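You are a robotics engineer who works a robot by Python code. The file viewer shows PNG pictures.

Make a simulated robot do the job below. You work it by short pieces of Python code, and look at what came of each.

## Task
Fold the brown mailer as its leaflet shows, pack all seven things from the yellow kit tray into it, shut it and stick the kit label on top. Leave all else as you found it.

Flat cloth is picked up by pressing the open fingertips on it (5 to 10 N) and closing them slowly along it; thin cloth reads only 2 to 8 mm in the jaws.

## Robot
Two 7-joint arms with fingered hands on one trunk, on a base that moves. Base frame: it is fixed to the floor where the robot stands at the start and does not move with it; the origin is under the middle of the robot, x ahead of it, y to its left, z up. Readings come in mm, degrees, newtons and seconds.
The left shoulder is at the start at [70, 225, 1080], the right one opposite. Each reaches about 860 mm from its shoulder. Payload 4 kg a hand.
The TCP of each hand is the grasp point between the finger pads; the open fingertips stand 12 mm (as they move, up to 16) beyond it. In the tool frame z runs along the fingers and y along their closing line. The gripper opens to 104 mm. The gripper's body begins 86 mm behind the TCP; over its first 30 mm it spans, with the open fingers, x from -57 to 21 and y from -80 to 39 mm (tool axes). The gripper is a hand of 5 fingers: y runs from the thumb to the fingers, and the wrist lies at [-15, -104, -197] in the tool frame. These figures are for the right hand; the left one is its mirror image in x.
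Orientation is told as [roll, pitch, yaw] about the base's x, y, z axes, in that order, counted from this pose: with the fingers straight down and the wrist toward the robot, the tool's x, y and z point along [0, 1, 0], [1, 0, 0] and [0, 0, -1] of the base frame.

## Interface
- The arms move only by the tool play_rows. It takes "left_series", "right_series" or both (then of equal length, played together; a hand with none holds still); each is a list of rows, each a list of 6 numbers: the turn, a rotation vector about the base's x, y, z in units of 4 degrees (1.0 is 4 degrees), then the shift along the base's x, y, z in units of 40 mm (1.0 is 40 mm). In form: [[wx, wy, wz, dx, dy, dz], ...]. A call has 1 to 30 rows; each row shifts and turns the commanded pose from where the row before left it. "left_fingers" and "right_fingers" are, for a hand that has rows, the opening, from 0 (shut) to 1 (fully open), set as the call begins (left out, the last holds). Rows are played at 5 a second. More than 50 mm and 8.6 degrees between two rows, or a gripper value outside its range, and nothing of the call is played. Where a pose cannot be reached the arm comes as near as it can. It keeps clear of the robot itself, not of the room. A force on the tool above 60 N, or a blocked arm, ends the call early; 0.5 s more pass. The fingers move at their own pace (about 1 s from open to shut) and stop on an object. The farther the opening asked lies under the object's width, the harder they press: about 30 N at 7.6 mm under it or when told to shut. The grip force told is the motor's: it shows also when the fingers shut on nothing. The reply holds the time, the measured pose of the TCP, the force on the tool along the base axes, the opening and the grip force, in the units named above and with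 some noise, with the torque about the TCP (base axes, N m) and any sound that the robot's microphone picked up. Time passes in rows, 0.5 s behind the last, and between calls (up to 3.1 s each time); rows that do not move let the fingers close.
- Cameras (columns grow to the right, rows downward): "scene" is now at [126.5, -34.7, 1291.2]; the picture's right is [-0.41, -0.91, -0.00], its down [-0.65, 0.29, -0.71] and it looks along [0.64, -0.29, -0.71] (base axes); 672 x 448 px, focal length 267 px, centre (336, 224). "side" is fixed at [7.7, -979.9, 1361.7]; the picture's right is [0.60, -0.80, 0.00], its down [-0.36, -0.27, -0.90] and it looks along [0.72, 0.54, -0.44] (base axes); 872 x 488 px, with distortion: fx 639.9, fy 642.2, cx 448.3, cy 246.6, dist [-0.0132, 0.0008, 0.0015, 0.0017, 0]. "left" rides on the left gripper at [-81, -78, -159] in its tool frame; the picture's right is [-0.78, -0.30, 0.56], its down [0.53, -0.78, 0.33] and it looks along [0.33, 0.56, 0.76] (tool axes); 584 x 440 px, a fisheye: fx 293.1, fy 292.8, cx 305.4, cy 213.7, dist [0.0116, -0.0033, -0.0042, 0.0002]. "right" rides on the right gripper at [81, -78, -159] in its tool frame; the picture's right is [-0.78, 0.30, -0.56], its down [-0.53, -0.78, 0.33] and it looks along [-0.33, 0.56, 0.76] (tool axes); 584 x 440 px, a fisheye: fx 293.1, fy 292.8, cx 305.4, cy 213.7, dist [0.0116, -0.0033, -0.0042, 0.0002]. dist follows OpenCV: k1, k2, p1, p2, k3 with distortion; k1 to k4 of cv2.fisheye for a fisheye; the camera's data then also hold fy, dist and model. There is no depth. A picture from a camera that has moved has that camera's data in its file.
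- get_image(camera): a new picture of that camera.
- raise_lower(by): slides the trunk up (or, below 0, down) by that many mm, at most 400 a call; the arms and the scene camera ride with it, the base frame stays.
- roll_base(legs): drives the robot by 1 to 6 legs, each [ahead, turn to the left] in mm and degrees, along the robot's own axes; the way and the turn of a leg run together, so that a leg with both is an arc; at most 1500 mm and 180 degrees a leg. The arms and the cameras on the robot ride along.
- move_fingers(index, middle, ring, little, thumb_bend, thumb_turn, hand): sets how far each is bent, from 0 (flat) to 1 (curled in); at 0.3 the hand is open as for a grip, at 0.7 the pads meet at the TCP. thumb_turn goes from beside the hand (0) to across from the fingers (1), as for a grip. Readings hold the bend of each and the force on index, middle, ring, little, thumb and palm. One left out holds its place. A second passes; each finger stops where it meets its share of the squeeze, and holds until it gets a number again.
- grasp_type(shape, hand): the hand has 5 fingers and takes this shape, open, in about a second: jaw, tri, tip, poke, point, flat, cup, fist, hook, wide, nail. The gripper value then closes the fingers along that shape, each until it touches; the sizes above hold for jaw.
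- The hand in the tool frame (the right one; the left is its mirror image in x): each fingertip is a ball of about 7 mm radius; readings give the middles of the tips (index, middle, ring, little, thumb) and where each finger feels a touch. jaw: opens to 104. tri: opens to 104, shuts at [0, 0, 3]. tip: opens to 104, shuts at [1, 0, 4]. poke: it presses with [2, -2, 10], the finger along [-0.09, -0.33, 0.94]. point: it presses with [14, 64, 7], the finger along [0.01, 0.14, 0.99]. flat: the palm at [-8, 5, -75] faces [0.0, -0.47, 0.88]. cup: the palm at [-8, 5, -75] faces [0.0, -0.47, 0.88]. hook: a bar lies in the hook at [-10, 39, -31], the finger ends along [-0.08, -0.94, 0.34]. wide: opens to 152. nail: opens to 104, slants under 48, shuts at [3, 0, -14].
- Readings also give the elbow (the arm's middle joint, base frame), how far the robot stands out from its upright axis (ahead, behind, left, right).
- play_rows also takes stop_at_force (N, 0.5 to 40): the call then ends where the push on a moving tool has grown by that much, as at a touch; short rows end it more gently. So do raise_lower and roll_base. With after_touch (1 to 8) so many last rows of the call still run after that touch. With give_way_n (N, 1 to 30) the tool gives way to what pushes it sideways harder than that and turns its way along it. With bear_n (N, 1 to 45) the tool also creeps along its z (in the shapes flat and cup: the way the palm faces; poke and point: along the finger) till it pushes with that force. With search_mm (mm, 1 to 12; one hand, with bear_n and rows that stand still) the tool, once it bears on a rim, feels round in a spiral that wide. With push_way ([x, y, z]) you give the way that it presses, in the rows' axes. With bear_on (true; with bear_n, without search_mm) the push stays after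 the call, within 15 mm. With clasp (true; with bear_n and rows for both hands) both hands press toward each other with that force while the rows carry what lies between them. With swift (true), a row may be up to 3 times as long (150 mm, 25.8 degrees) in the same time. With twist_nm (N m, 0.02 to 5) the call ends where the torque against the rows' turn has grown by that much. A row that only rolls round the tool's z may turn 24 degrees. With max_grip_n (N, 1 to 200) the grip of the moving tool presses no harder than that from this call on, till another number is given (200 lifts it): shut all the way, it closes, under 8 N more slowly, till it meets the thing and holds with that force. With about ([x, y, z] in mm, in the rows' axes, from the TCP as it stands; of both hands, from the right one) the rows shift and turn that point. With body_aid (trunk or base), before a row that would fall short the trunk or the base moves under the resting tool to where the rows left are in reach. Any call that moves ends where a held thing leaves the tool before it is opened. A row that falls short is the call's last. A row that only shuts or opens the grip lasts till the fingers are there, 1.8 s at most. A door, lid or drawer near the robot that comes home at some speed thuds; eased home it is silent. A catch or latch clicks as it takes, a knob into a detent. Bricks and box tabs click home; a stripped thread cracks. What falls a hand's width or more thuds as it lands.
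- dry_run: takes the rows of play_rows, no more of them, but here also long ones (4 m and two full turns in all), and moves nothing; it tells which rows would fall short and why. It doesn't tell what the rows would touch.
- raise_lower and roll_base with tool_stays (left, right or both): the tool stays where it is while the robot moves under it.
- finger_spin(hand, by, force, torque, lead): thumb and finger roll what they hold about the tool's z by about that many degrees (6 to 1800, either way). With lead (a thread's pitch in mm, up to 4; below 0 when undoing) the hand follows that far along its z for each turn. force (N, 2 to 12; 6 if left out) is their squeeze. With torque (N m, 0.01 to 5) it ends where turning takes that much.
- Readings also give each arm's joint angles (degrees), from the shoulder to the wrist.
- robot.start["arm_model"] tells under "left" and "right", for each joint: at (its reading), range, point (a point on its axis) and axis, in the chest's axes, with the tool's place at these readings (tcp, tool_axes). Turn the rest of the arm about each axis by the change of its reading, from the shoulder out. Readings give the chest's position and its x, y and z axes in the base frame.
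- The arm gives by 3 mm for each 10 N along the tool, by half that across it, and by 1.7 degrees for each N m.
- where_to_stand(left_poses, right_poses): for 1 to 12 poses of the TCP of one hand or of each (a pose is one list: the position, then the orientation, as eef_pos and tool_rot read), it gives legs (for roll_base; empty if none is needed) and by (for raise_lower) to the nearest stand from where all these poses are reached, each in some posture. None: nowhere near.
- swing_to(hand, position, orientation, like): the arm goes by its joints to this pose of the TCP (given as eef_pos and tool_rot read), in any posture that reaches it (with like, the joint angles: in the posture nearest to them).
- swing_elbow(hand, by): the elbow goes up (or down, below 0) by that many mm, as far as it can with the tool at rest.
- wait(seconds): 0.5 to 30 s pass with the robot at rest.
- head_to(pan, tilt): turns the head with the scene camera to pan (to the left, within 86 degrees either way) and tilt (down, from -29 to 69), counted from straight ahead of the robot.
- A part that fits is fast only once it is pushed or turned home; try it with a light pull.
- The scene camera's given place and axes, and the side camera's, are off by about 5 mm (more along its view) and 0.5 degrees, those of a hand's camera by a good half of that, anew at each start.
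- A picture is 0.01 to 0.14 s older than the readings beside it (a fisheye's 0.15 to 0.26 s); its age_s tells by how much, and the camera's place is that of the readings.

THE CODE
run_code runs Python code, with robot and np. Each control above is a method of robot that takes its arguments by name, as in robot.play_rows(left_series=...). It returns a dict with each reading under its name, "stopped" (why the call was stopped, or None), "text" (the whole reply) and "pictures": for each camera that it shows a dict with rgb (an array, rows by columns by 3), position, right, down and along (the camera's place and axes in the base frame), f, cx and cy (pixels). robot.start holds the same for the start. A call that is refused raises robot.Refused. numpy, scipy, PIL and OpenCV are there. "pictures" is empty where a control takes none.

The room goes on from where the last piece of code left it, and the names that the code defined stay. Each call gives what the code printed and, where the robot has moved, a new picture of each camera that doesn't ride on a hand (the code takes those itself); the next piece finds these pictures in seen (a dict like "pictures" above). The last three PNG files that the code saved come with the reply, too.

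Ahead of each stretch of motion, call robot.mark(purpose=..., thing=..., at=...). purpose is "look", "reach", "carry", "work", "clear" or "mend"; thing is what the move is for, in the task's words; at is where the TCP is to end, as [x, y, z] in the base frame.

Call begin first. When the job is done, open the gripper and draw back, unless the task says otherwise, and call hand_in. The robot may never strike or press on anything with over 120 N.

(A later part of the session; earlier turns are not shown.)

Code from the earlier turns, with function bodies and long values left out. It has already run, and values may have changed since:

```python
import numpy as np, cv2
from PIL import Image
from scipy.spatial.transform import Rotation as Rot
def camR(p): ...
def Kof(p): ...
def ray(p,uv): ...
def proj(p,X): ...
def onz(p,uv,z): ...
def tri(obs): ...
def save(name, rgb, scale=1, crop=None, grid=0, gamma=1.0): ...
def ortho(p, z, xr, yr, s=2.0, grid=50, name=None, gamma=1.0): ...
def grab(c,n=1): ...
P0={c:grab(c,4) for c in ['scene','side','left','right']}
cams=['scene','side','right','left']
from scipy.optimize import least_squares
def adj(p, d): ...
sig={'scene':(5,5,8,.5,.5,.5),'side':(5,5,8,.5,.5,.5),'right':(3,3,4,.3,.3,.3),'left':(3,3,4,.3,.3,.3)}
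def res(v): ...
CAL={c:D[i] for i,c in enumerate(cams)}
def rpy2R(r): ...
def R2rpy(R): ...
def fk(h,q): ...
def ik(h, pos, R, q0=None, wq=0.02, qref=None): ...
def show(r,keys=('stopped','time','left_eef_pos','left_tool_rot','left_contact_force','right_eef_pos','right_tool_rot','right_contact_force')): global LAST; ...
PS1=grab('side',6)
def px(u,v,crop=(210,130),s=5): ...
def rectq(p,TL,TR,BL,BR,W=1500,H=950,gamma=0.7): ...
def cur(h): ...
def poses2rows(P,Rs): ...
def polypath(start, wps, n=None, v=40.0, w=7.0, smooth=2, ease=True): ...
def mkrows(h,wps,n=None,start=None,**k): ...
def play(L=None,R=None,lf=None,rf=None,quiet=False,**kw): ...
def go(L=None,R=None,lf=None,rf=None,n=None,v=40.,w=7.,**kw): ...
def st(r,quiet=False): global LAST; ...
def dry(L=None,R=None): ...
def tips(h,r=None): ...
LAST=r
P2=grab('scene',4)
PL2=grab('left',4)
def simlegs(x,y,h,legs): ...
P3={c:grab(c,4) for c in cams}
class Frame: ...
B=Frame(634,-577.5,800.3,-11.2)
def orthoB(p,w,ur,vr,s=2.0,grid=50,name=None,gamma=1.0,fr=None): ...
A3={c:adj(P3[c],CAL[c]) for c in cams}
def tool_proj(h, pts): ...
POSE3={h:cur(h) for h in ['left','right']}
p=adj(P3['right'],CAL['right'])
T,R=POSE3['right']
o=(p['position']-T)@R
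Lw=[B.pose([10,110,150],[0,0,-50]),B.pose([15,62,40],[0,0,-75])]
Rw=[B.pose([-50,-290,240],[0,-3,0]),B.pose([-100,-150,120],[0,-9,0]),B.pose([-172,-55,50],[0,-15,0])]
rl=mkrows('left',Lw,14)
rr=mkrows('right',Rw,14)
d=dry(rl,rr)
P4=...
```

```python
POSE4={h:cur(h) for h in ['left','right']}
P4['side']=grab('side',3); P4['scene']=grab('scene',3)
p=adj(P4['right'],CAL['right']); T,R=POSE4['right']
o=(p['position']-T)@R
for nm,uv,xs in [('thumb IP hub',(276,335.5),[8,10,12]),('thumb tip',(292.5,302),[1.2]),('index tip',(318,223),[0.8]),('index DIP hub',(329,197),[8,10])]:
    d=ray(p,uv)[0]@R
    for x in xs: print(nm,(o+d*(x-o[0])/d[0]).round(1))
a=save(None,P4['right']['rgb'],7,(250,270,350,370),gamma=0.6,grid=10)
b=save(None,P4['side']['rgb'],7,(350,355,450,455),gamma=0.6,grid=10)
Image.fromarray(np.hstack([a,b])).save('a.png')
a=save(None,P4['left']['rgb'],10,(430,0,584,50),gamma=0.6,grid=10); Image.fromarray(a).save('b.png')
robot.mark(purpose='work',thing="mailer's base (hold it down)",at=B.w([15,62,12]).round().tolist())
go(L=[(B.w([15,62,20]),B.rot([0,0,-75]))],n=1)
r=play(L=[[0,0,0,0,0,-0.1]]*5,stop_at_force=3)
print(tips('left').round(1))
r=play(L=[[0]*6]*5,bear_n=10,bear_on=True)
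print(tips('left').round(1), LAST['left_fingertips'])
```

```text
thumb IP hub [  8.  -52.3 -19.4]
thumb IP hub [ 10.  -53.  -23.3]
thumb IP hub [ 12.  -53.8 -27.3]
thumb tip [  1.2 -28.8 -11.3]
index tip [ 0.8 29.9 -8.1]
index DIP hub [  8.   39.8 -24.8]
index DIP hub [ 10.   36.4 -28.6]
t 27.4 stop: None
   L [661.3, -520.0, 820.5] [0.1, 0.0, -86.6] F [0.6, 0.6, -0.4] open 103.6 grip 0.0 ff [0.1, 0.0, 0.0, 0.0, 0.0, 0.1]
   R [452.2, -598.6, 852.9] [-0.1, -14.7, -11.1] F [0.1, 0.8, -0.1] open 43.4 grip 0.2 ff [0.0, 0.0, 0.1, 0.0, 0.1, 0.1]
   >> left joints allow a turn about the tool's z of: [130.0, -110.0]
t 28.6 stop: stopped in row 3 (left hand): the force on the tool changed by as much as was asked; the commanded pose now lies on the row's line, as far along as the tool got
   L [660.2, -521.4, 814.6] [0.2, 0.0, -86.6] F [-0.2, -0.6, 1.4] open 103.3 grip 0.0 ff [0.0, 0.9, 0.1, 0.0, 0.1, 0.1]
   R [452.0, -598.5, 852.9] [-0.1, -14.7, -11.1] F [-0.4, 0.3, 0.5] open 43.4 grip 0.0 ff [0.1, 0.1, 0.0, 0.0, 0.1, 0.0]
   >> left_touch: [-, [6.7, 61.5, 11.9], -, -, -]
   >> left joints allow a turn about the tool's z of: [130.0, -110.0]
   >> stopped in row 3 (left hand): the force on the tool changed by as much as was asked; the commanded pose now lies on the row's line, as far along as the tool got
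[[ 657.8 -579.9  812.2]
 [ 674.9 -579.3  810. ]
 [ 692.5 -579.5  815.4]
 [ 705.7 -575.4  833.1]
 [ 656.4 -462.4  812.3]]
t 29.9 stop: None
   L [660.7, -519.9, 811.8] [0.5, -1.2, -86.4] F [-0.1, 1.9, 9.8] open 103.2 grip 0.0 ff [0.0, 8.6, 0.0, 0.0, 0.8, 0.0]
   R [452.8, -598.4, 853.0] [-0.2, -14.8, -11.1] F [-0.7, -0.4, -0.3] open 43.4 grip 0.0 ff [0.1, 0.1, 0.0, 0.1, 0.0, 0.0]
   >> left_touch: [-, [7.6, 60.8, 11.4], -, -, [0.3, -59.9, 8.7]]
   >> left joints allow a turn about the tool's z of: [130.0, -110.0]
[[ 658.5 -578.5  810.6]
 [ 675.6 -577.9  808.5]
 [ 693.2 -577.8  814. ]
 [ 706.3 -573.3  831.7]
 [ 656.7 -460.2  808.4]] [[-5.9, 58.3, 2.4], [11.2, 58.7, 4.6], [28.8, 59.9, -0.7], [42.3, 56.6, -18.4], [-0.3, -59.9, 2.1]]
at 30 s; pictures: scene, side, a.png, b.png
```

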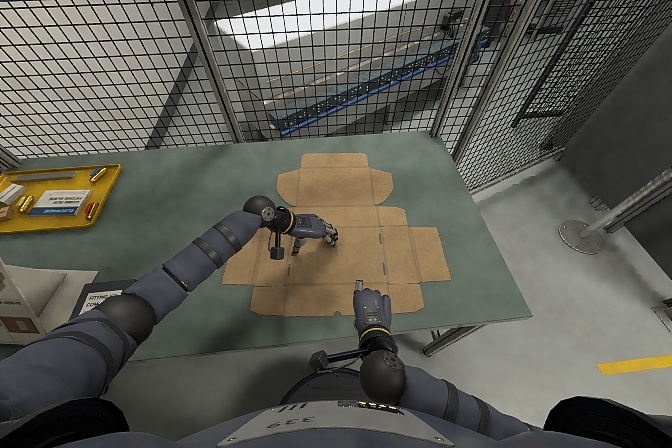

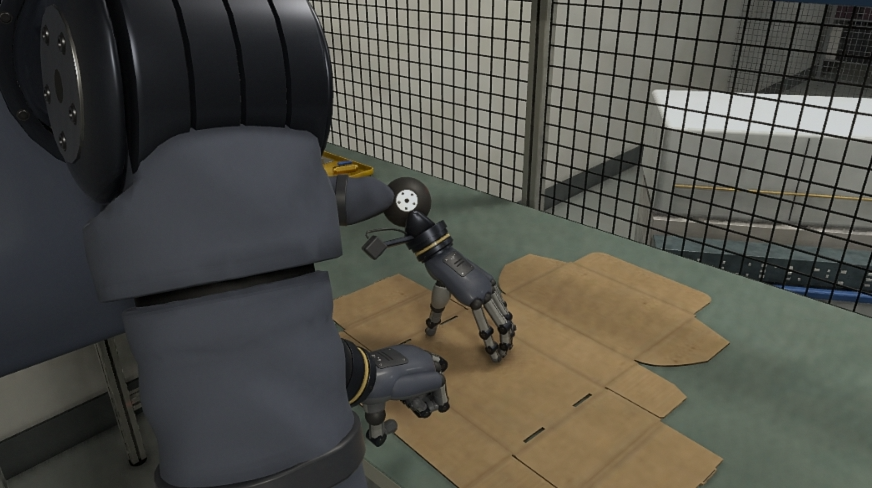

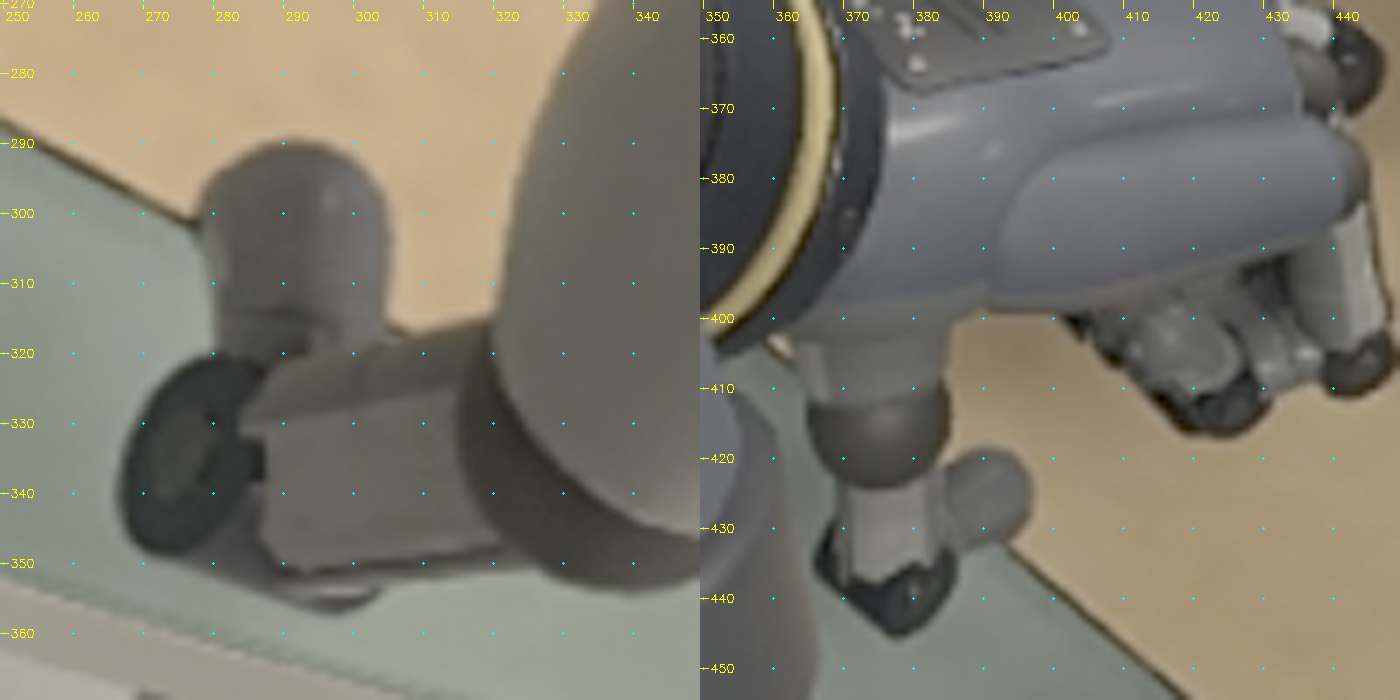

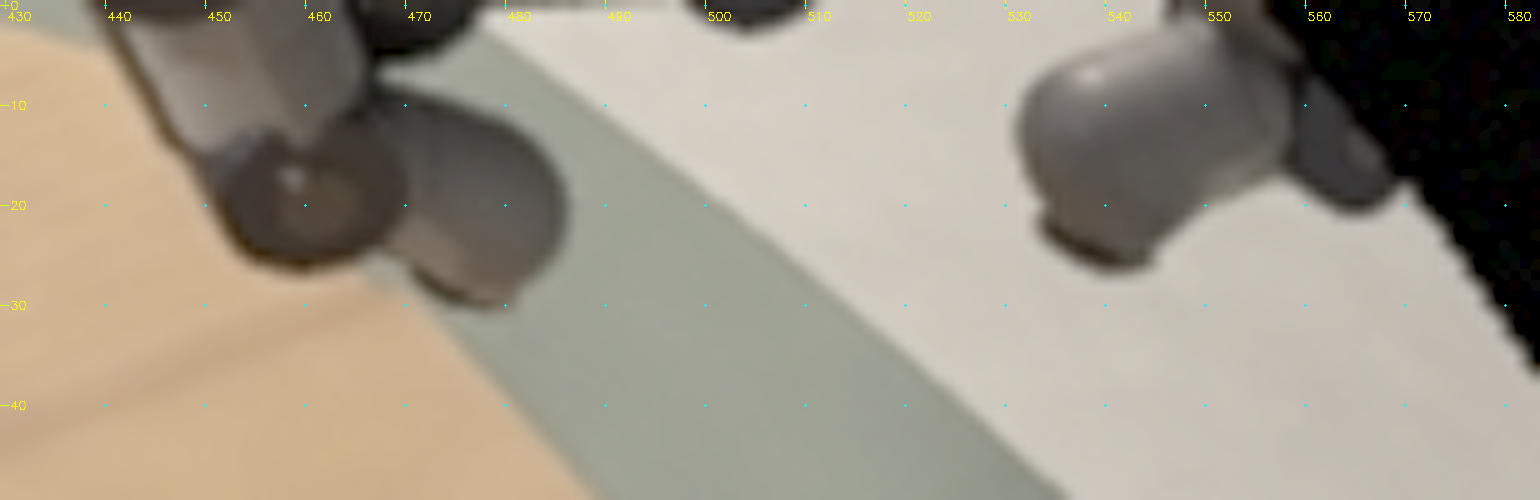

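```python
B.set(634.1,-577.6,800.0,-11.2)
TH=np.array([1.2,-29.6,-16.0])
def tippose(tip,rpy,off):
    R=B.rot(rpy); return (B.w(tip)-R@np.array(off,float),R)
def drow(d,n=1): return [[0,0,0]+[float(x) for x in (B.R@np.array(d,float))/40]]*n
def rep(h):
    t=B.l(tips(h)); print(h,'tips(B)',t[[0,1,4]].round(1).tolist(),'F(B)',(np.array(LAST[h+'_contact_force'])@B.R).round(1))
robot.mark(purpose='reach',thing="mailer's front wall",at=tippose([-181,-55,9],[0,-8,0],TH)[0].round().tolist())
go(R=[tippose([-189,-55,15],[0,-8,0],TH)],v=20,quiet=True); rep('right')
play(R=drow([0,0,-2],6),stop_at_force=2); rep('right')
play(R=drow([2,0,0],8),stop_at_force=4); rep('right')
p=grab('right',2); q=grab('left',2)
save('a.png',p['rgb'],6,(220,240,380,380),gamma=0.7); save('b.png',q['rgb'],6,(424,0,584,140),gamma=0.7)
```

```text
>> left_touch: [-, [7.4, 61.8, 11.9], -, -, [0.5, -60.5, 8.9]]
   >> right joints allow a turn about the tool's z of: [60.0, -310.0]
right tips(B) [[-130.9, -56.2, 24.0], [-167.9, -66.0, 51.2], [-188.9, -55.8, 16.7]] F(B) [ 1.1 -0.2 -0.5]
t 32.6 stop: stopped in row 5 (right hand): the force on the tool changed by as much as was asked; the commanded pose now lies on the row's line, as far along as the tool got
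   L [661.0, -519.6, 811.8] [0.5, -1.4, -86.5] F [-1.0, 3.2, 10.8] open 99.0 grip 0.0 ff [0.0, 9.1, 0.0, 0.0, 0.9, 0.0]
   R [467.6, -601.5, 797.9] [0.1, -8.3, -11.2] F [0.3, 0.4, -0.5] open 43.4 grip 0.0 ff [0.0, 0.0, 0.0, 0.1, 0.0, 0.0]
   >> left_touch: [-, [8.3, 62.5, 11.0], -, -, [-0.5, -59.7, 9.4]]
   >> right joints allow a turn about the tool's z of: [60.0, -310.0]
   >> stopped in row 5 (right hand): the force on the tool changed by as much as was asked; the commanded pose now lies on the row's line, as far along as the tool got
right tips(B) [[-132.2, -55.0, 16.8], [-169.3, -64.9, 44.0], [-190.3, -54.6, 9.5]] F(B) [ 0.2  0.5 -0.5]
t 34.5 stop: stopped in row 7 (right hand): the force on the tool changed by as much as was asked; the commanded pose now lies on the row's line, as far along as the tool got
   L [661.1, -520.1, 811.6] [0.5, -1.2, -86.6] F [-0.5, 1.9, 8.7] open 98.4 grip 0.1 ff [0.1, 8.3, 0.0, 0.0, 0.7, 0.1]
   R [477.2, -604.6, 798.9] [0.1, -8.2, -11.2] F [0.0, 0.7, 2.7] open 43.4 grip 0.0 ff [0.1, 0.0, 0.1, 0.0, 1.9, 0.0]
   >> left_touch: [-, [7.9, 63.9, 10.5], -, -, [0.5, -60.3, 7.8]]
   >> right_touch: [-, -, -, -, [-3.4, -32.9, -7.0]]
   >> right joints allow a turn about the tool's z of: [60.0, -310.0]
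   >> stopped in row 7 (right hand): the force on the tool changed by as much as was asked; the commanded pose now lies on the row's line, as far along as the tool got
right tips(B) [[-122.2, -56.2, 17.8], [-159.2, -66.0, 45.1], [-180.2, -55.8, 10.5]] F(B) [-0.1  0.7  2.7]
at 35 s; pictures: scene, side, a.png, b.png
```

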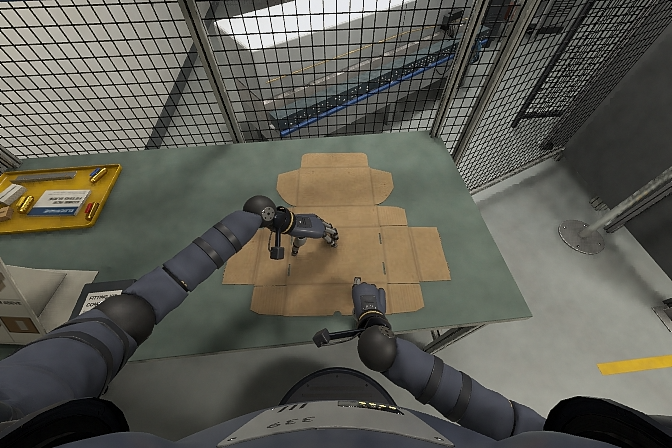

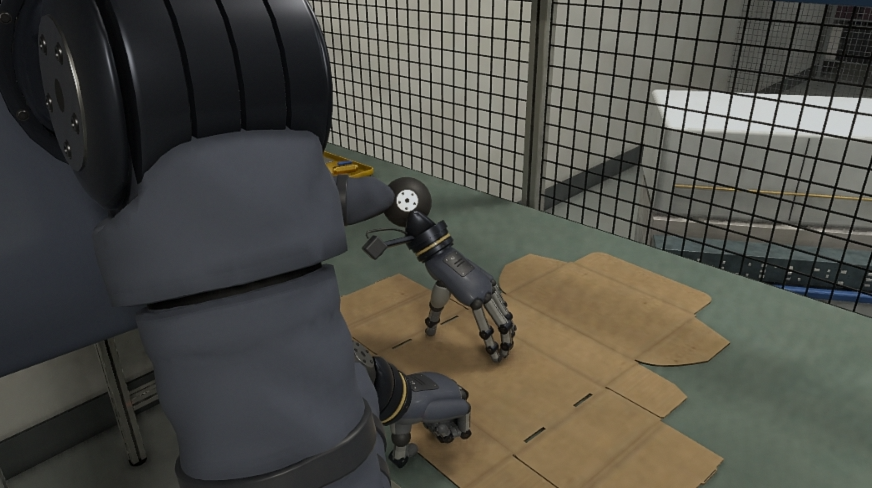

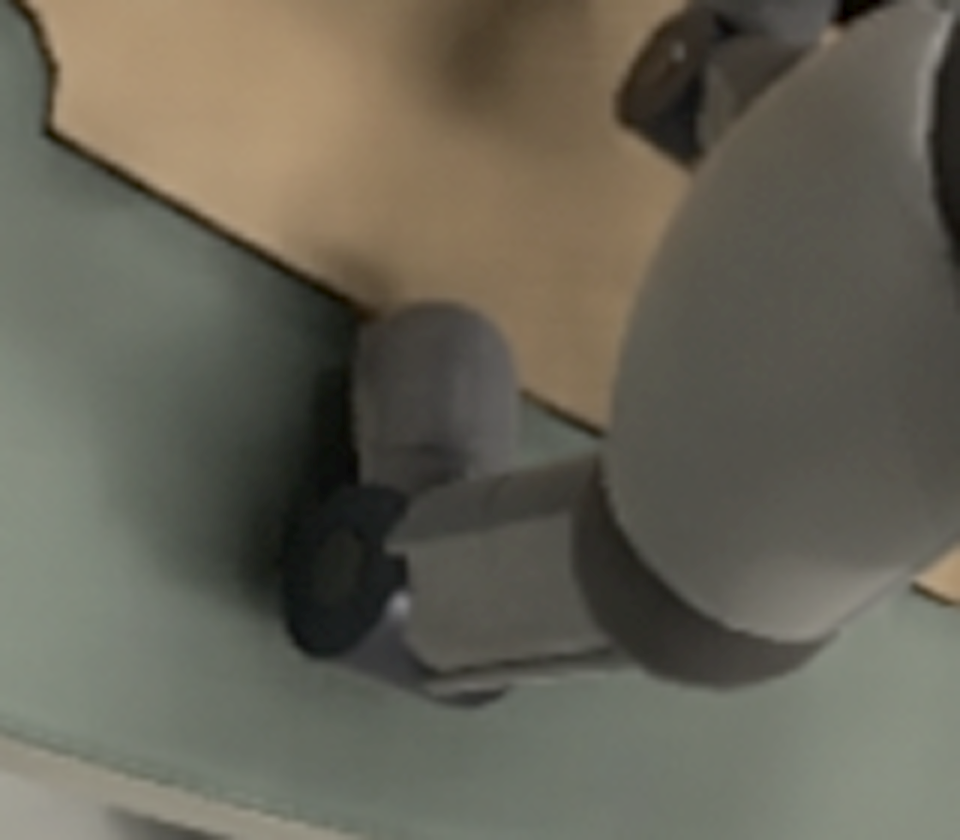

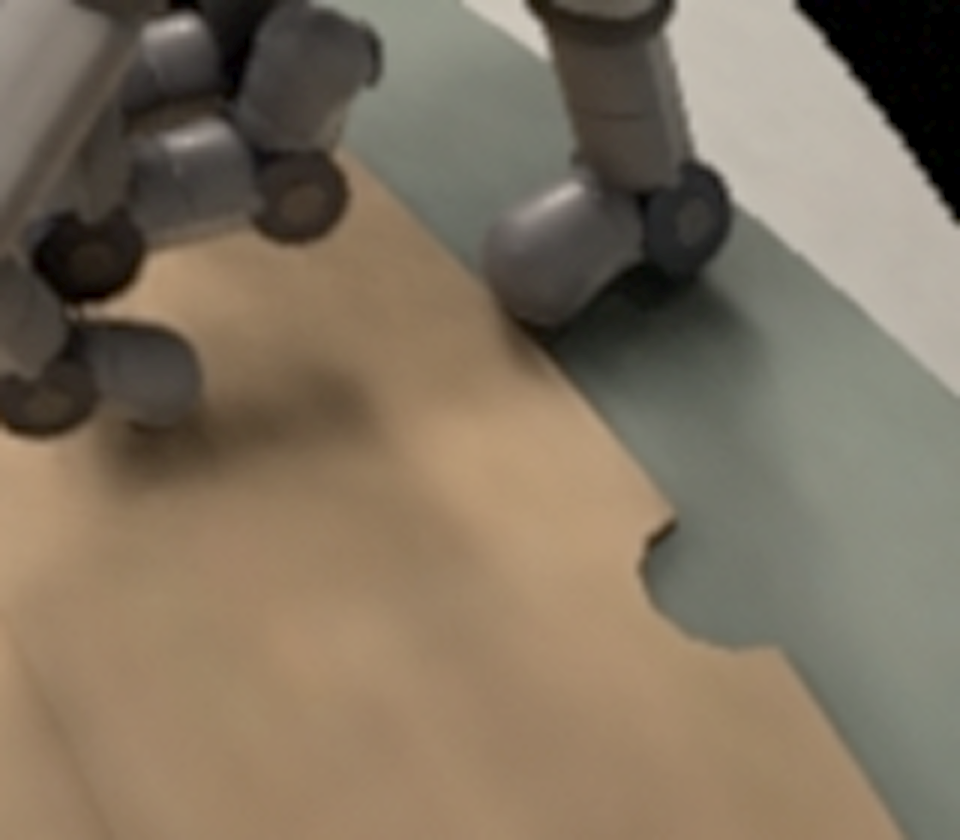

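```python
robot.mark(purpose='work',thing="mailer's front wall (fold up)",at=tippose([-100,-55,92],[0,-8,0],TH)[0].round().tolist())
U=B.R[:,0].tolist()
play(R=drow([0,0,0],4),bear_n=4,push_way=U); rep('right'); print(LAST['right_fingertips'][4])
play(R=drow([0,0,1.5],2)+drow([0,0,3],3),bear_n=4,push_way=U); rep('right'); print(LAST['right_fingertips'][4])
p=grab('right',2); q=grab('left',2)
save('a.png',p['rgb'],3,(0,60,400,420),gamma=0.7); save('b.png',q['rgb'],6,(424,0,584,140),gamma=0.7)
```

```text
t 35.7 stop: None
   L [659.1, -521.8, 812.4] [0.7, -1.1, -86.4] F [1.4, 0.0, 9.8] open 95.4 grip 0.0 ff [0.0, 6.8, 0.0, 0.1, 2.0, 0.0]
   R [478.0, -604.8, 797.6] [0.2, -8.0, -11.2] F [-4.8, -0.1, 3.5] open 42.7 grip 0.0 ff [0.1, 0.1, 0.0, 0.0, 7.0, 0.0]
   >> left_touch: [-, [8.5, 64.1, 10.8], -, -, [-2.3, -59.9, 7.8]]
   >> right_touch: [-, -, -, -, [-2.8, -29.6, -6.8]]
   >> right joints allow a turn about the tool's z of: [60.0, -310.0]
right tips(B) [[-121.3, -56.3, 16.4], [-158.2, -66.2, 43.8], [-179.4, -55.9, 9.3]] F(B) [-4.7 -1.   3.5]
[1.2, -29.6, -16.0]
t 37.4 stop: None
   L [661.5, -522.5, 813.8] [0.6, -1.4, -86.4] F [0.8, -1.4, 9.2] open 94.7 grip 0.2 ff [0.0, 7.7, 0.1, 0.0, 1.6, 0.1]
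   R [480.1, -604.2, 809.2] [0.1, -8.3, -11.3] F [0.1, -0.4, 0.3] open 42.5 grip 0.1 ff [0.0, 0.1, 0.0, 0.0, 0.0, 0.0]
   >> left_touch: [-, [7.7, 62.1, 11.6], -, -, [-1.9, -60.4, 8.8]]
   >> right joints allow a turn about the tool's z of: [60.0, -310.0]
right tips(B) [[-119.5, -55.3, 28.1], [-156.5, -65.1, 55.3], [-176.8, -55.2, 19.9]] F(B) [ 0.2 -0.4  0.3]
[0.8, -29.0, -15.0]
at 39 s; pictures: scene, side, a.png, b.png
```

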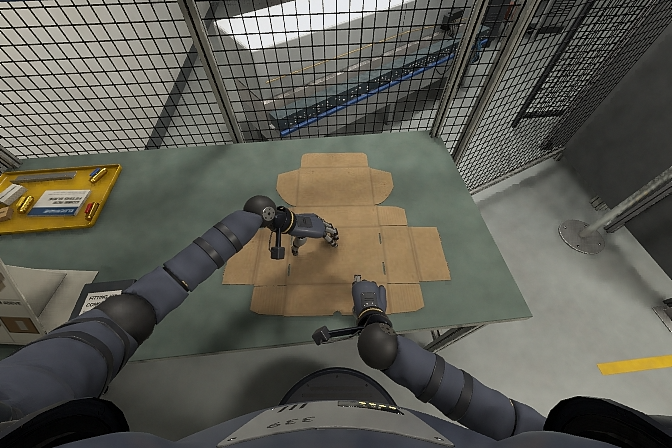

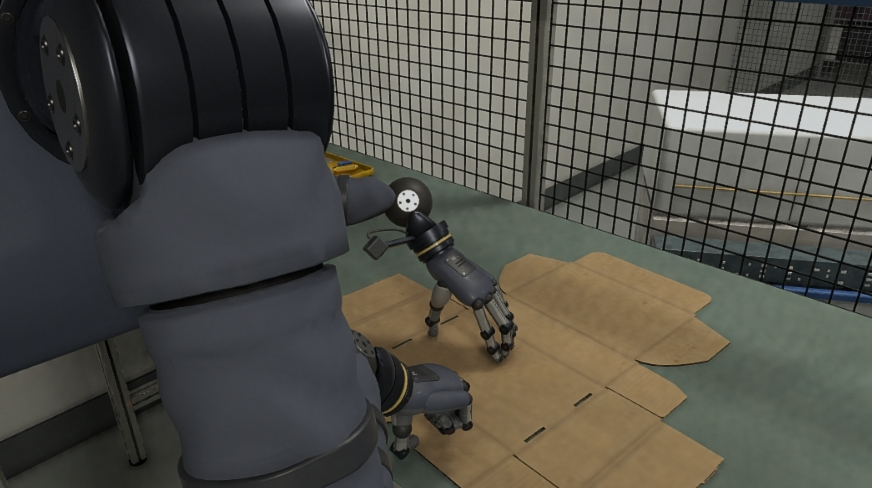

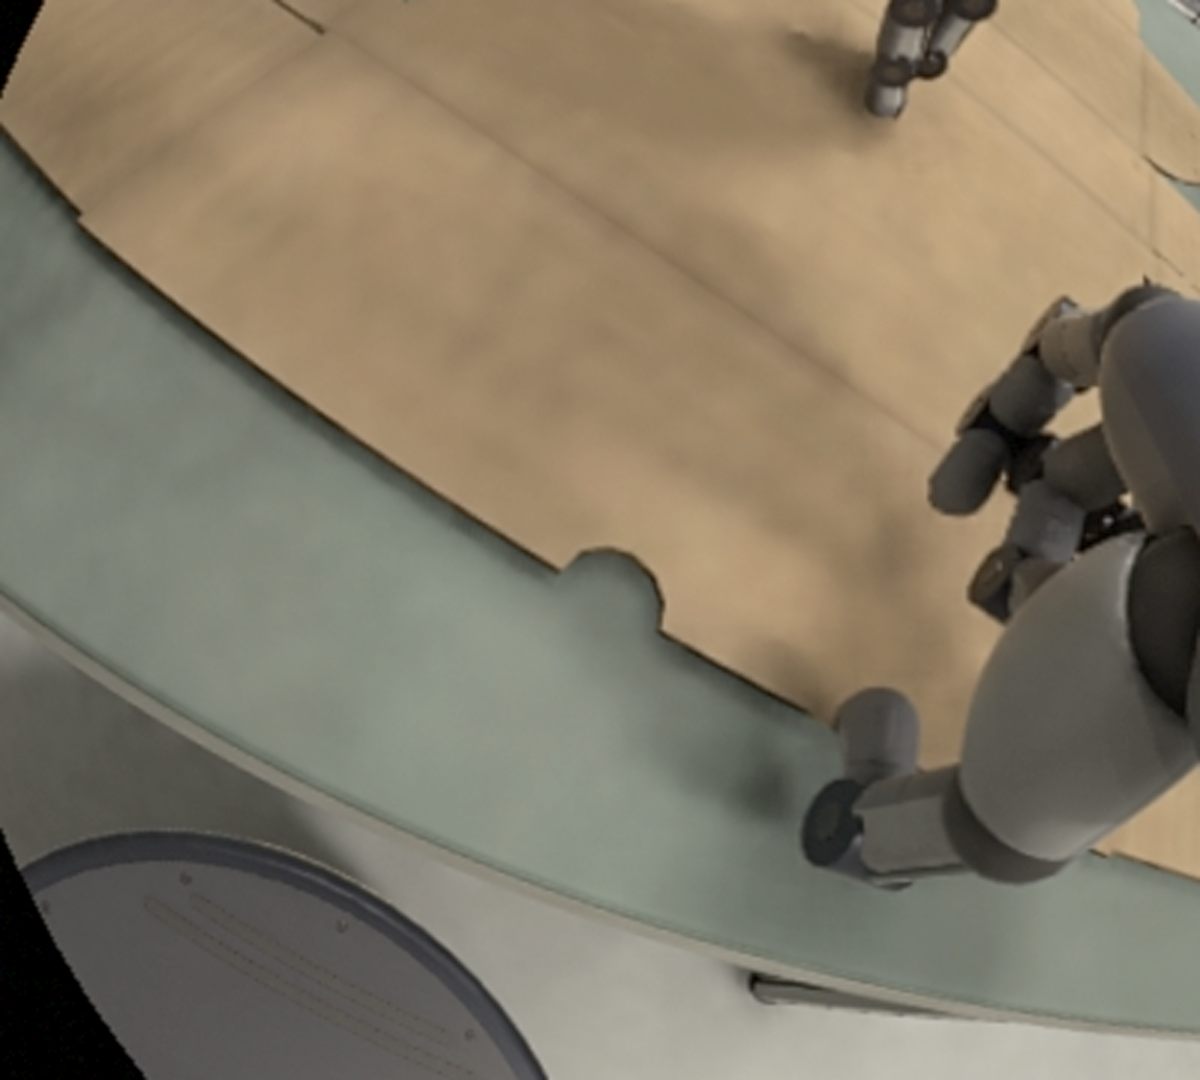

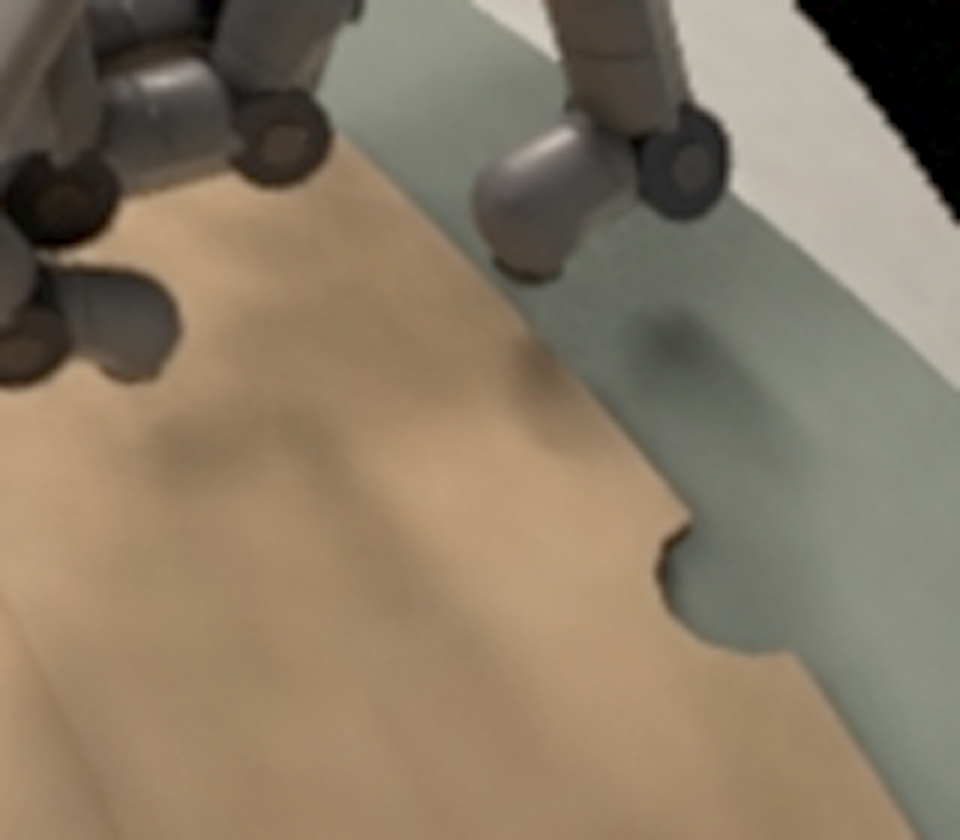

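```python
model = r'''
T_=2.0
DIM=dict(bu=91.3,fu=174.7,lu=175.5,tu=355.,te=432.,wv=135.7,sv=138.5,rv=222.,iv=230.,ie=309.5,lv=127.,tv=122.,ev=222.,gv=201.)
def panels(D=None):
    D=D or DIM; g=type('o',(),D); Pn={}
    # name: (parent, hinge point(u,v), outward dir(u,v), polygon, list of cut-edge flags)
    Pn['base']=(None,None,None,[(-g.bu,-g.sv),(g.bu,-g.sv),(g.bu,g.sv),(-g.bu,g.sv)],[0,0,0,0])
    notch=[(-g.fu+10.5*np.sin(a),10.5*np.cos(a)) for a in np.linspace(0,np.pi,7)]
    Pn['front']=('base',(-g.bu,0),(-1,0),[(-g.bu,-g.wv),(-g.bu,g.wv),(-g.fu,g.wv)]+notch+[(-g.fu,-g.wv)],[0,0,1]+[2]*6+[1,0])
    Pn['back']=('base',(g.bu,0),(1,0),[(g.bu,-g.wv),(g.lu,-g.wv),(g.lu,g.wv),(g.bu,g.wv)],[0,0,0,0])
    Pn['lid']=('back',(g.lu,0),(1,0),[(g.lu,-g.lv),(g.tu,-g.lv),(g.tu,g.lv),(g.lu,g.lv)],[0,0,0,0])
    Pn['tuck']=('lid',(g.tu,0),(1,0),[(g.tu,-g.tv),(g.te-20,-g.tv),(g.te-6,-g.tv+6),(g.te,-g.tv+20),(g.te,g.tv-20),(g.te-6,g.tv-6),(g.te-20,g.tv),(g.tu,g.tv)],[1,2,2,1,2,2,1,0])
    for s,n in [(1,'L'),(-1,'R')]:
        for f,m,par in [(-1,'F','front'),(1,'B','back')]:
            Pn['ear'+m+n]=(par,(0,s*g.wv),(0,s),[(f*94.5,s*g.wv),(f*95.,s*g.ev),(f*157.,s*g.ev),(f*168.,s*198),(f*173.,s*g.wv)],[2,1,2,1,0])
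        Pn['side'+n]=('base',(0,s*g.sv),(0,s),[(-93,s*g.sv),(-93,s*g.rv),(93,s*g.rv),(93,s*g.sv)],[2,0,2,0])
        Pn['rim'+n]=('side'+n,(0,s*g.rv),(0,s),[(-89.5,s*g.rv),(-89.5,s*g.iv),(89.5,s*g.iv),(89.5,s*g.rv)],[2,0,2,0])
        Pn['in'+n]=('rim'+n,(0,s*g.iv),(0,s),[(-89,s*g.iv),(-86.5,s*g.ie),(-68,s*g.ie),(-64,s*(g.ie+3)),(-33,s*(g.ie+3)),(-29,s*g.ie),(29,s*g.ie),(33,s*(g.ie+3)),(64,s*(g.ie+3)),(68,s*g.ie),(86.5,s*g.ie),(89,s*g.iv)],[1,1,2,2,2,1,2,2,2,1,1,0])
        Pn['wing'+n]=('lid',(0,s*g.lv),(0,s),[(177,s*g.lv),(182,s*145),(196,s*164),(221,s*183),(253,s*g.gv),(323,s*g.gv),(348,s*g.lv)],[2,2,2,2,1,1,0])
    return Pn
def xforms(ang,Pn):
    Tm={'base':np.eye(4)}
    def get(n):
        if n in Tm: return Tm[n]
        par,hp,od,_,_=Pn[n]; a=np.cross([od[0],od[1],0],[0,0,1.])
        Rm=Rot.from_rotvec(a*np.radians(ang.get(n,0))).as_matrix(); p=np.array([hp[0],hp[1],T_/2])
        M=np.eye(4); M[:3,:3]=Rm; M[:3,3]=p-Rm@p
        Tm[n]=get(par)@M; return Tm[n]
    for n in Pn: get(n)
    return Tm
def mpt(n,uv,ang,w=T_/2,Pn=None):
    M=xforms(ang,Pn or panels())[n]; uv=np.atleast_2d(np.array(uv,float))
    X=np.c_[uv,np.full(len(uv),w)]@M[:3,:3].T+M[:3,3]
    return X[0] if len(X)==1 else X
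def overlay(p,ang,name=None,scale=2,crop=None,fr=None,gamma=0.8,only=None,grid=0):
    fr=fr or B; Pn=panels(); Tm=xforms(ang,Pn)
    im=save(None,p['rgb'],scale,crop,gamma=gamma,grid=grid); x0,y0=(crop or (0,0,0,0))[:2]
    cols={'bas':(255,255,255),'fro':(255,0,0),'bac':(255,0,0),'lid':(255,0,255),'tuc':(0,255,255),'ear':(0,255,0),'sid':(0,128,255),'rim':(255,255,0),'inL':(255,255,0),'inR':(255,255,0),'win':(0,255,255)}
    for n,(par,hp,od,poly,fl) in Pn.items():
        if only and n not in only: continue
        poly=np.array(poly+[poly[0]],float); pts=np.vstack([np.linspace(poly[i],poly[i+1],8) for i in range(len(poly)-1)])
        X=fr.w(np.c_[pts,np.full(len(pts),T_/2)]@Tm[n][:3,:3].T+Tm[n][:3,3])
        ok=((X-p['position'])@np.array(p['along']))>5
        uv=(proj(p,X)-[x0,y0]+0.5)*scale
        for i in range(len(uv)-1):
            if ok[i] and ok[i+1] and np.abs(uv[i:i+2]).max()<1e4: cv2.line(im,tuple((uv[i]*4).astype(int)),tuple((uv[i+1]*4).astype(int)),cols[n[:3]],1,cv2.LINE_AA,2)
    if name: Image.fromarray(im).save(name)
    return im
'''
exec(model); open('model.py','w').write(model)
from scipy.ndimage import map_coordinates
def edge_samples(D):
    S=[]
    for n,(par,hp,od,poly,fl) in panels(D).items():
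        poly=np.array(poly,float); c=poly.mean(0)
        for i,f in enumerate(fl):
            if f!=1: continue
            a,b=poly[i],poly[(i+1)%len(poly)]; t=(b-a)/np.linalg.norm(b-a); nrm=np.array([t[1],-t[0]])
            if nrm@((a+b)/2-c)<0: nrm=-nrm
            for s_ in np.linspace(0.15,0.85,6): S.append((*(a+(b-a)*s_),*nrm))
    return np.array(S)
def find_edges(p,fr,D,rng=7):
    S=edge_samples(D); out=[]; img=p['rgb'].astype(float)
    ts=np.arange(-rng-4,rng+4.01,0.25)
    for i,(u,v,nu,nv) in enumerate(S):
        X=fr.w(np.c_[u+nu*ts,v+nv*ts,np.full(len(ts),T_)]); uv=proj(p,X)
        if ((X-p['position'])@np.array(p['along'])).min()<10 or uv.min()<3 or uv[:,0].max()>img.shape[1]-3 or uv[:,1].max()>img.shape[0]-3: continue
        c=np.stack([map_coordinates(img[...,k],[uv[:,1],uv[:,0]],order=1) for k in range(3)],1)
        a=c[:8].mean(0); b=c[-8:].mean(0)
        if not(a[0]>a[1]*1.12 and a[1]>a[2]*1.15 and b[1]>b[0]*1.02 and b[1]>50): continue
        f=c[:,0]-c[:,2]; th=(f[:8].mean()+min(f[-8:].mean(),0))/2
        k=np.argmax(f<th)
        if k<5: continue
        w=(f[k-1]-th)/(f[k-1]-f[k]); out.append((i,*(uv[k-1]*(1-w)+uv[k]*w)))
    return np.array(out)
IMS=[('scene',P0['scene']),('side',PS1),('left',P0['left']),('right',P0['right']),('scene',P2),('left',PL2),('scene',P3['scene']),('left',P3['left']),('right',P3['right']),('left',P4['left']),('right',P4['right'])]
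dk=['fu','te','ie','tv','ev','gv']
for it in range(2):
    E=[find_edges(adj(p,CAL[c]),B,DIM) for c,p in IMS]; print([len(e) for e in E])
    def res(v):
        Dd=dict(DIM); Dd.update(dict(zip(dk,v[27:33]))); S=edge_samples(Dd); fr=Frame(v[24],v[25],800,v[26]); r=[]
        for ci,c in enumerate(cams): r+=list(v[ci*6:ci*6+6]/sig[c])
        for j,((c,p),e) in enumerate(zip(IMS,E)):
            ci=cams.index(c); dj=v[33+6*j:39+6*j]; r+=list(dj/[.4,.4,.4,.06,.06,.06])
            q=adj(p,v[ci*6:ci*6+6]+dj); X=fr.l(onz(q,e[:,1:],802)); s_=S[e[:,0].astype(int)]
            dist=np.linalg.norm(fr.w(X)-q['position'],axis=1)
            r+=list(((X[:,:2]-s_[:,:2])*s_[:,2:]).sum(1)/(0.5+dist/p['f']*0.35))
        return np.array(r)
    v0=np.r_[np.concatenate([CAL[c] for c in cams]),B.o[0],B.o[1],B.yaw,[DIM[k] for k in dk],np.zeros(6*len(IMS))]
    s=least_squares(res,v0,loss='soft_l1',max_nfev=8); v=s.x
    CAL={c:v[i*6:i*6+6] for i,c in enumerate(cams)}; B.set(v[24],v[25],800,v[26]); DIM.update(dict(zip(dk,v[27:33])))
    print(v[:24].reshape(4,6).round(2),v[24:33].round(1),np.sqrt(np.mean(s.fun**2)))
print(v[33:].reshape(-1,6).round(2))
def look(cs=('scene','side','left','right'),n=2): return {c:adj(grab(c,n),CAL[c]) for c in cs}
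Q=look()
overlay(Q['right'],{},'a.png',3,(0,20,400,400)); overlay(Q['left'],{},'b.png',3,(220,0,584,400))
```

```text
[142, 129, 78, 79, 134, 47, 160, 94, 116, 17, 68]
[[ 0.67 -1.01  8.8   0.1  -0.05  0.39]
 [-0.37 -0.25  1.49  0.23  0.22  0.23]
 [ 2.64  1.75  4.13 -0.17 -0.08 -0.32]
 [-3.52  3.   -1.14  0.13  0.12  0.09]] [ 634.  -577.6  -11.1  174.8  432.   309.6  122.2  222.2  201.1] 0.7064156286616317
[142, 129, 71, 92, 138, 47, 160, 101, 118, 27, 75]
[[ 0.75 -0.83  9.54  0.11 -0.02  0.32]
 [-0.26 -0.43  1.9   0.18  0.19  0.2 ]
 [ 3.04  1.56  4.03 -0.23 -0.12 -0.43]
 [-3.    2.9  -0.66  0.1   0.2   0.05]] [ 633.4 -578.1  -11.   175.   432.   309.8  122.8  222.8  201.2] 0.5384341136461872
[[ 0.02  0.09  0.14 -0.03 -0.03  0.06]
 [ 0.08 -0.15  0.34  0.    0.    0.  ]
 [-0.17  0.05  0.19 -0.02 -0.19  0.14]
 [ 0.1  -0.06  0.12 -0.06  0.    0.05]
 [ 0.08  0.02  0.08  0.06  0.08 -0.04]
 [ 0.15  0.01 -0.01 -0.01 -0.03 -0.02]
 [-0.04  0.03  0.39 -0.02 -0.03 -0.  ]
 [-0.11 -0.13  0.24 -0.   -0.09  0.  ]
 [ 0.15  0.1  -0.09  0.02  0.02 -0.03]
 [ 0.56  0.   -0.04  0.02  0.31 -0.04]
 [ 0.08 -0.17 -0.12  0.02 -0.03 -0.02]]
at 43 s; pictures: a.png, b.png
```

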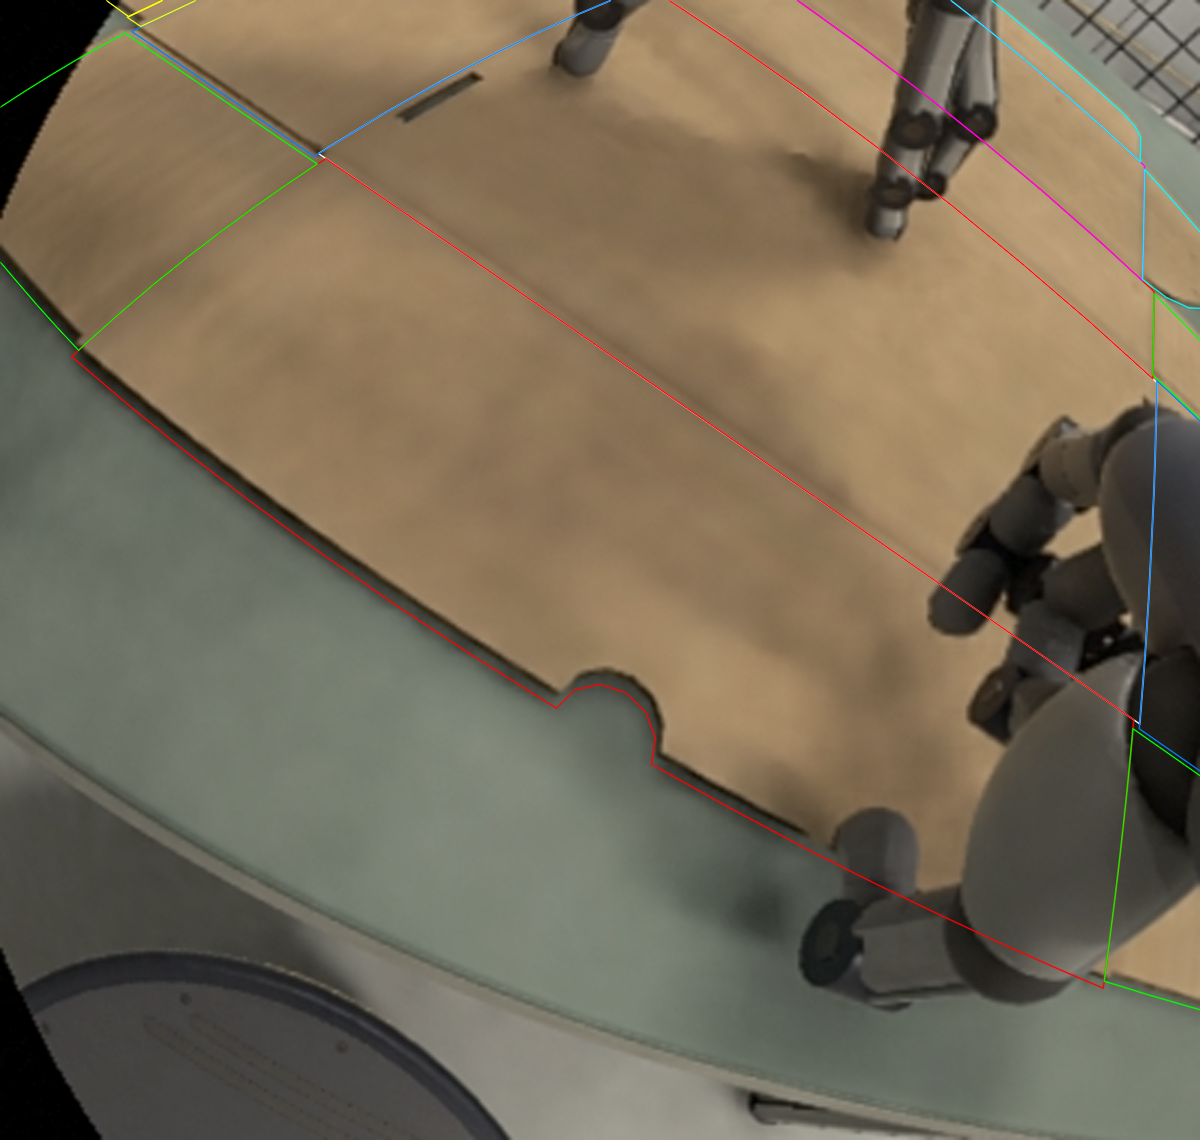

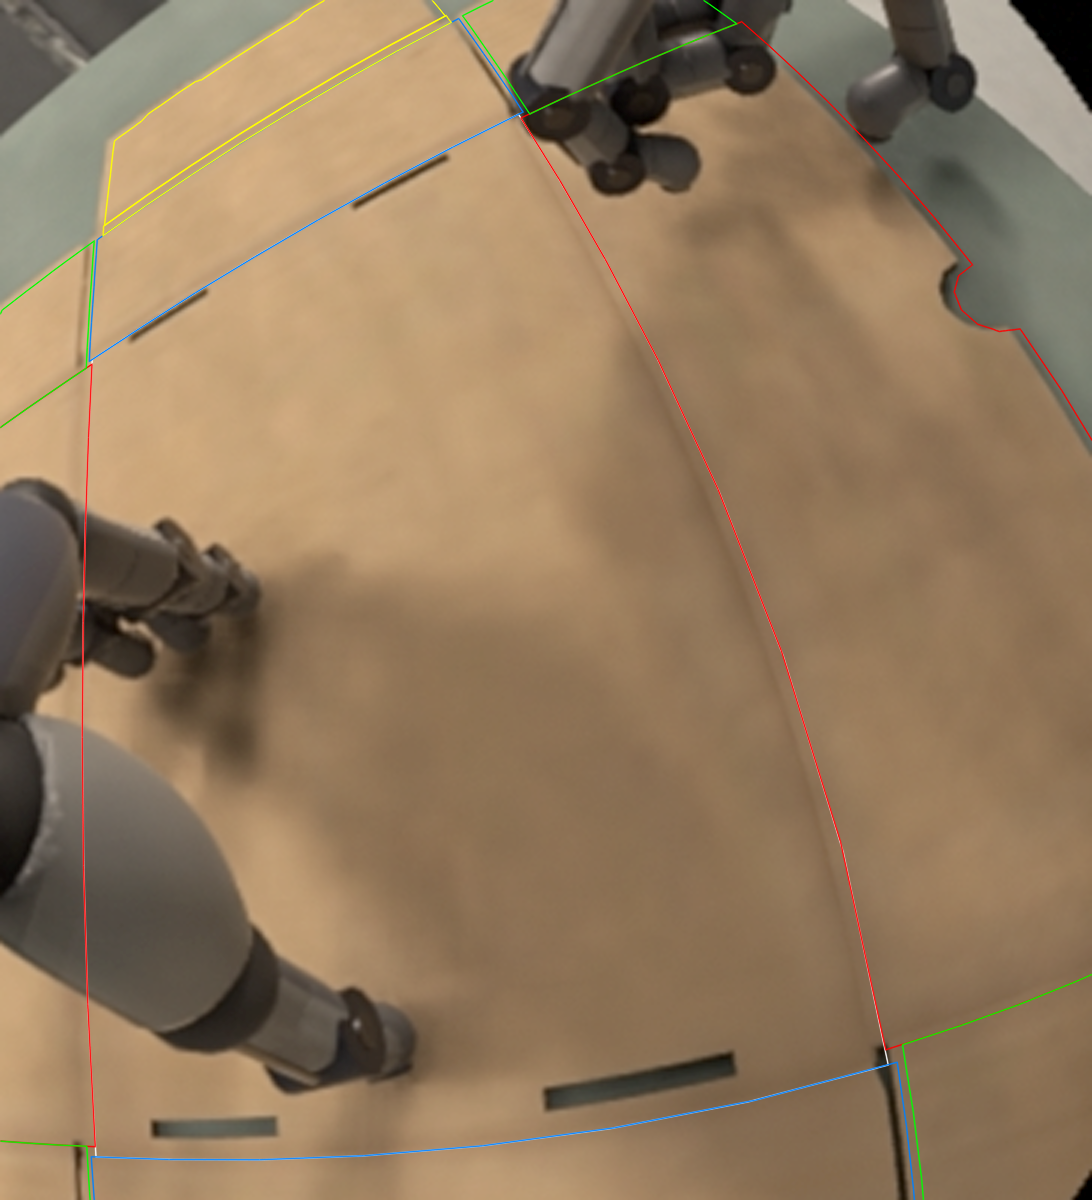

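```python
Q=look(n=6)
a=save(None,Q['left']['rgb'],12,(495,5,555,60),gamma=0.6,grid=5)
b=save(None,Q['right']['rgb'],9,(255,283,335,356),gamma=0.6,grid=5)
Image.fromarray(np.hstack([a[:657],b])).save('a.png')
save('b.png',Q['side']['rgb'],14,(380,415,480,470),gamma=0.6,grid=5)
T,R=cur('right')
for nm,l,r_ in [('hub',(537.3,26.7),(275.5,333.5)),('tip',(511.5,33.7),(291.5,303))]:
    X,e=tri([(Q['left'],l),(Q['right'],r_)]); print(nm,((X-T)@R).round(1),B.l(X).round(1),np.round(e,1))
for c in ['left','right','side']: print(c,proj(Q[c],tips('right')[[0,4]]).round(1), B.l(Q[c]['position']).round())
```

```text
hub [  7.2 -50.2 -20.2] [-198.1  -47.4   21.9] [0.8 0.8]
tip [  1.5 -29.  -14.1] [-176.3  -53.2   18.9] [0.7 0.7]
left [[444.8  49.9]
 [511.6  32.9]] [-81. 119. 170.]
right [[322.8 222.4]
 [294.5 303.1]] [-244.   22.  154.]
side [[449.8 412.4]
 [414.1 439.7]] [-537. -512.  561.]
at 52 s; pictures: a.png, b.png
```

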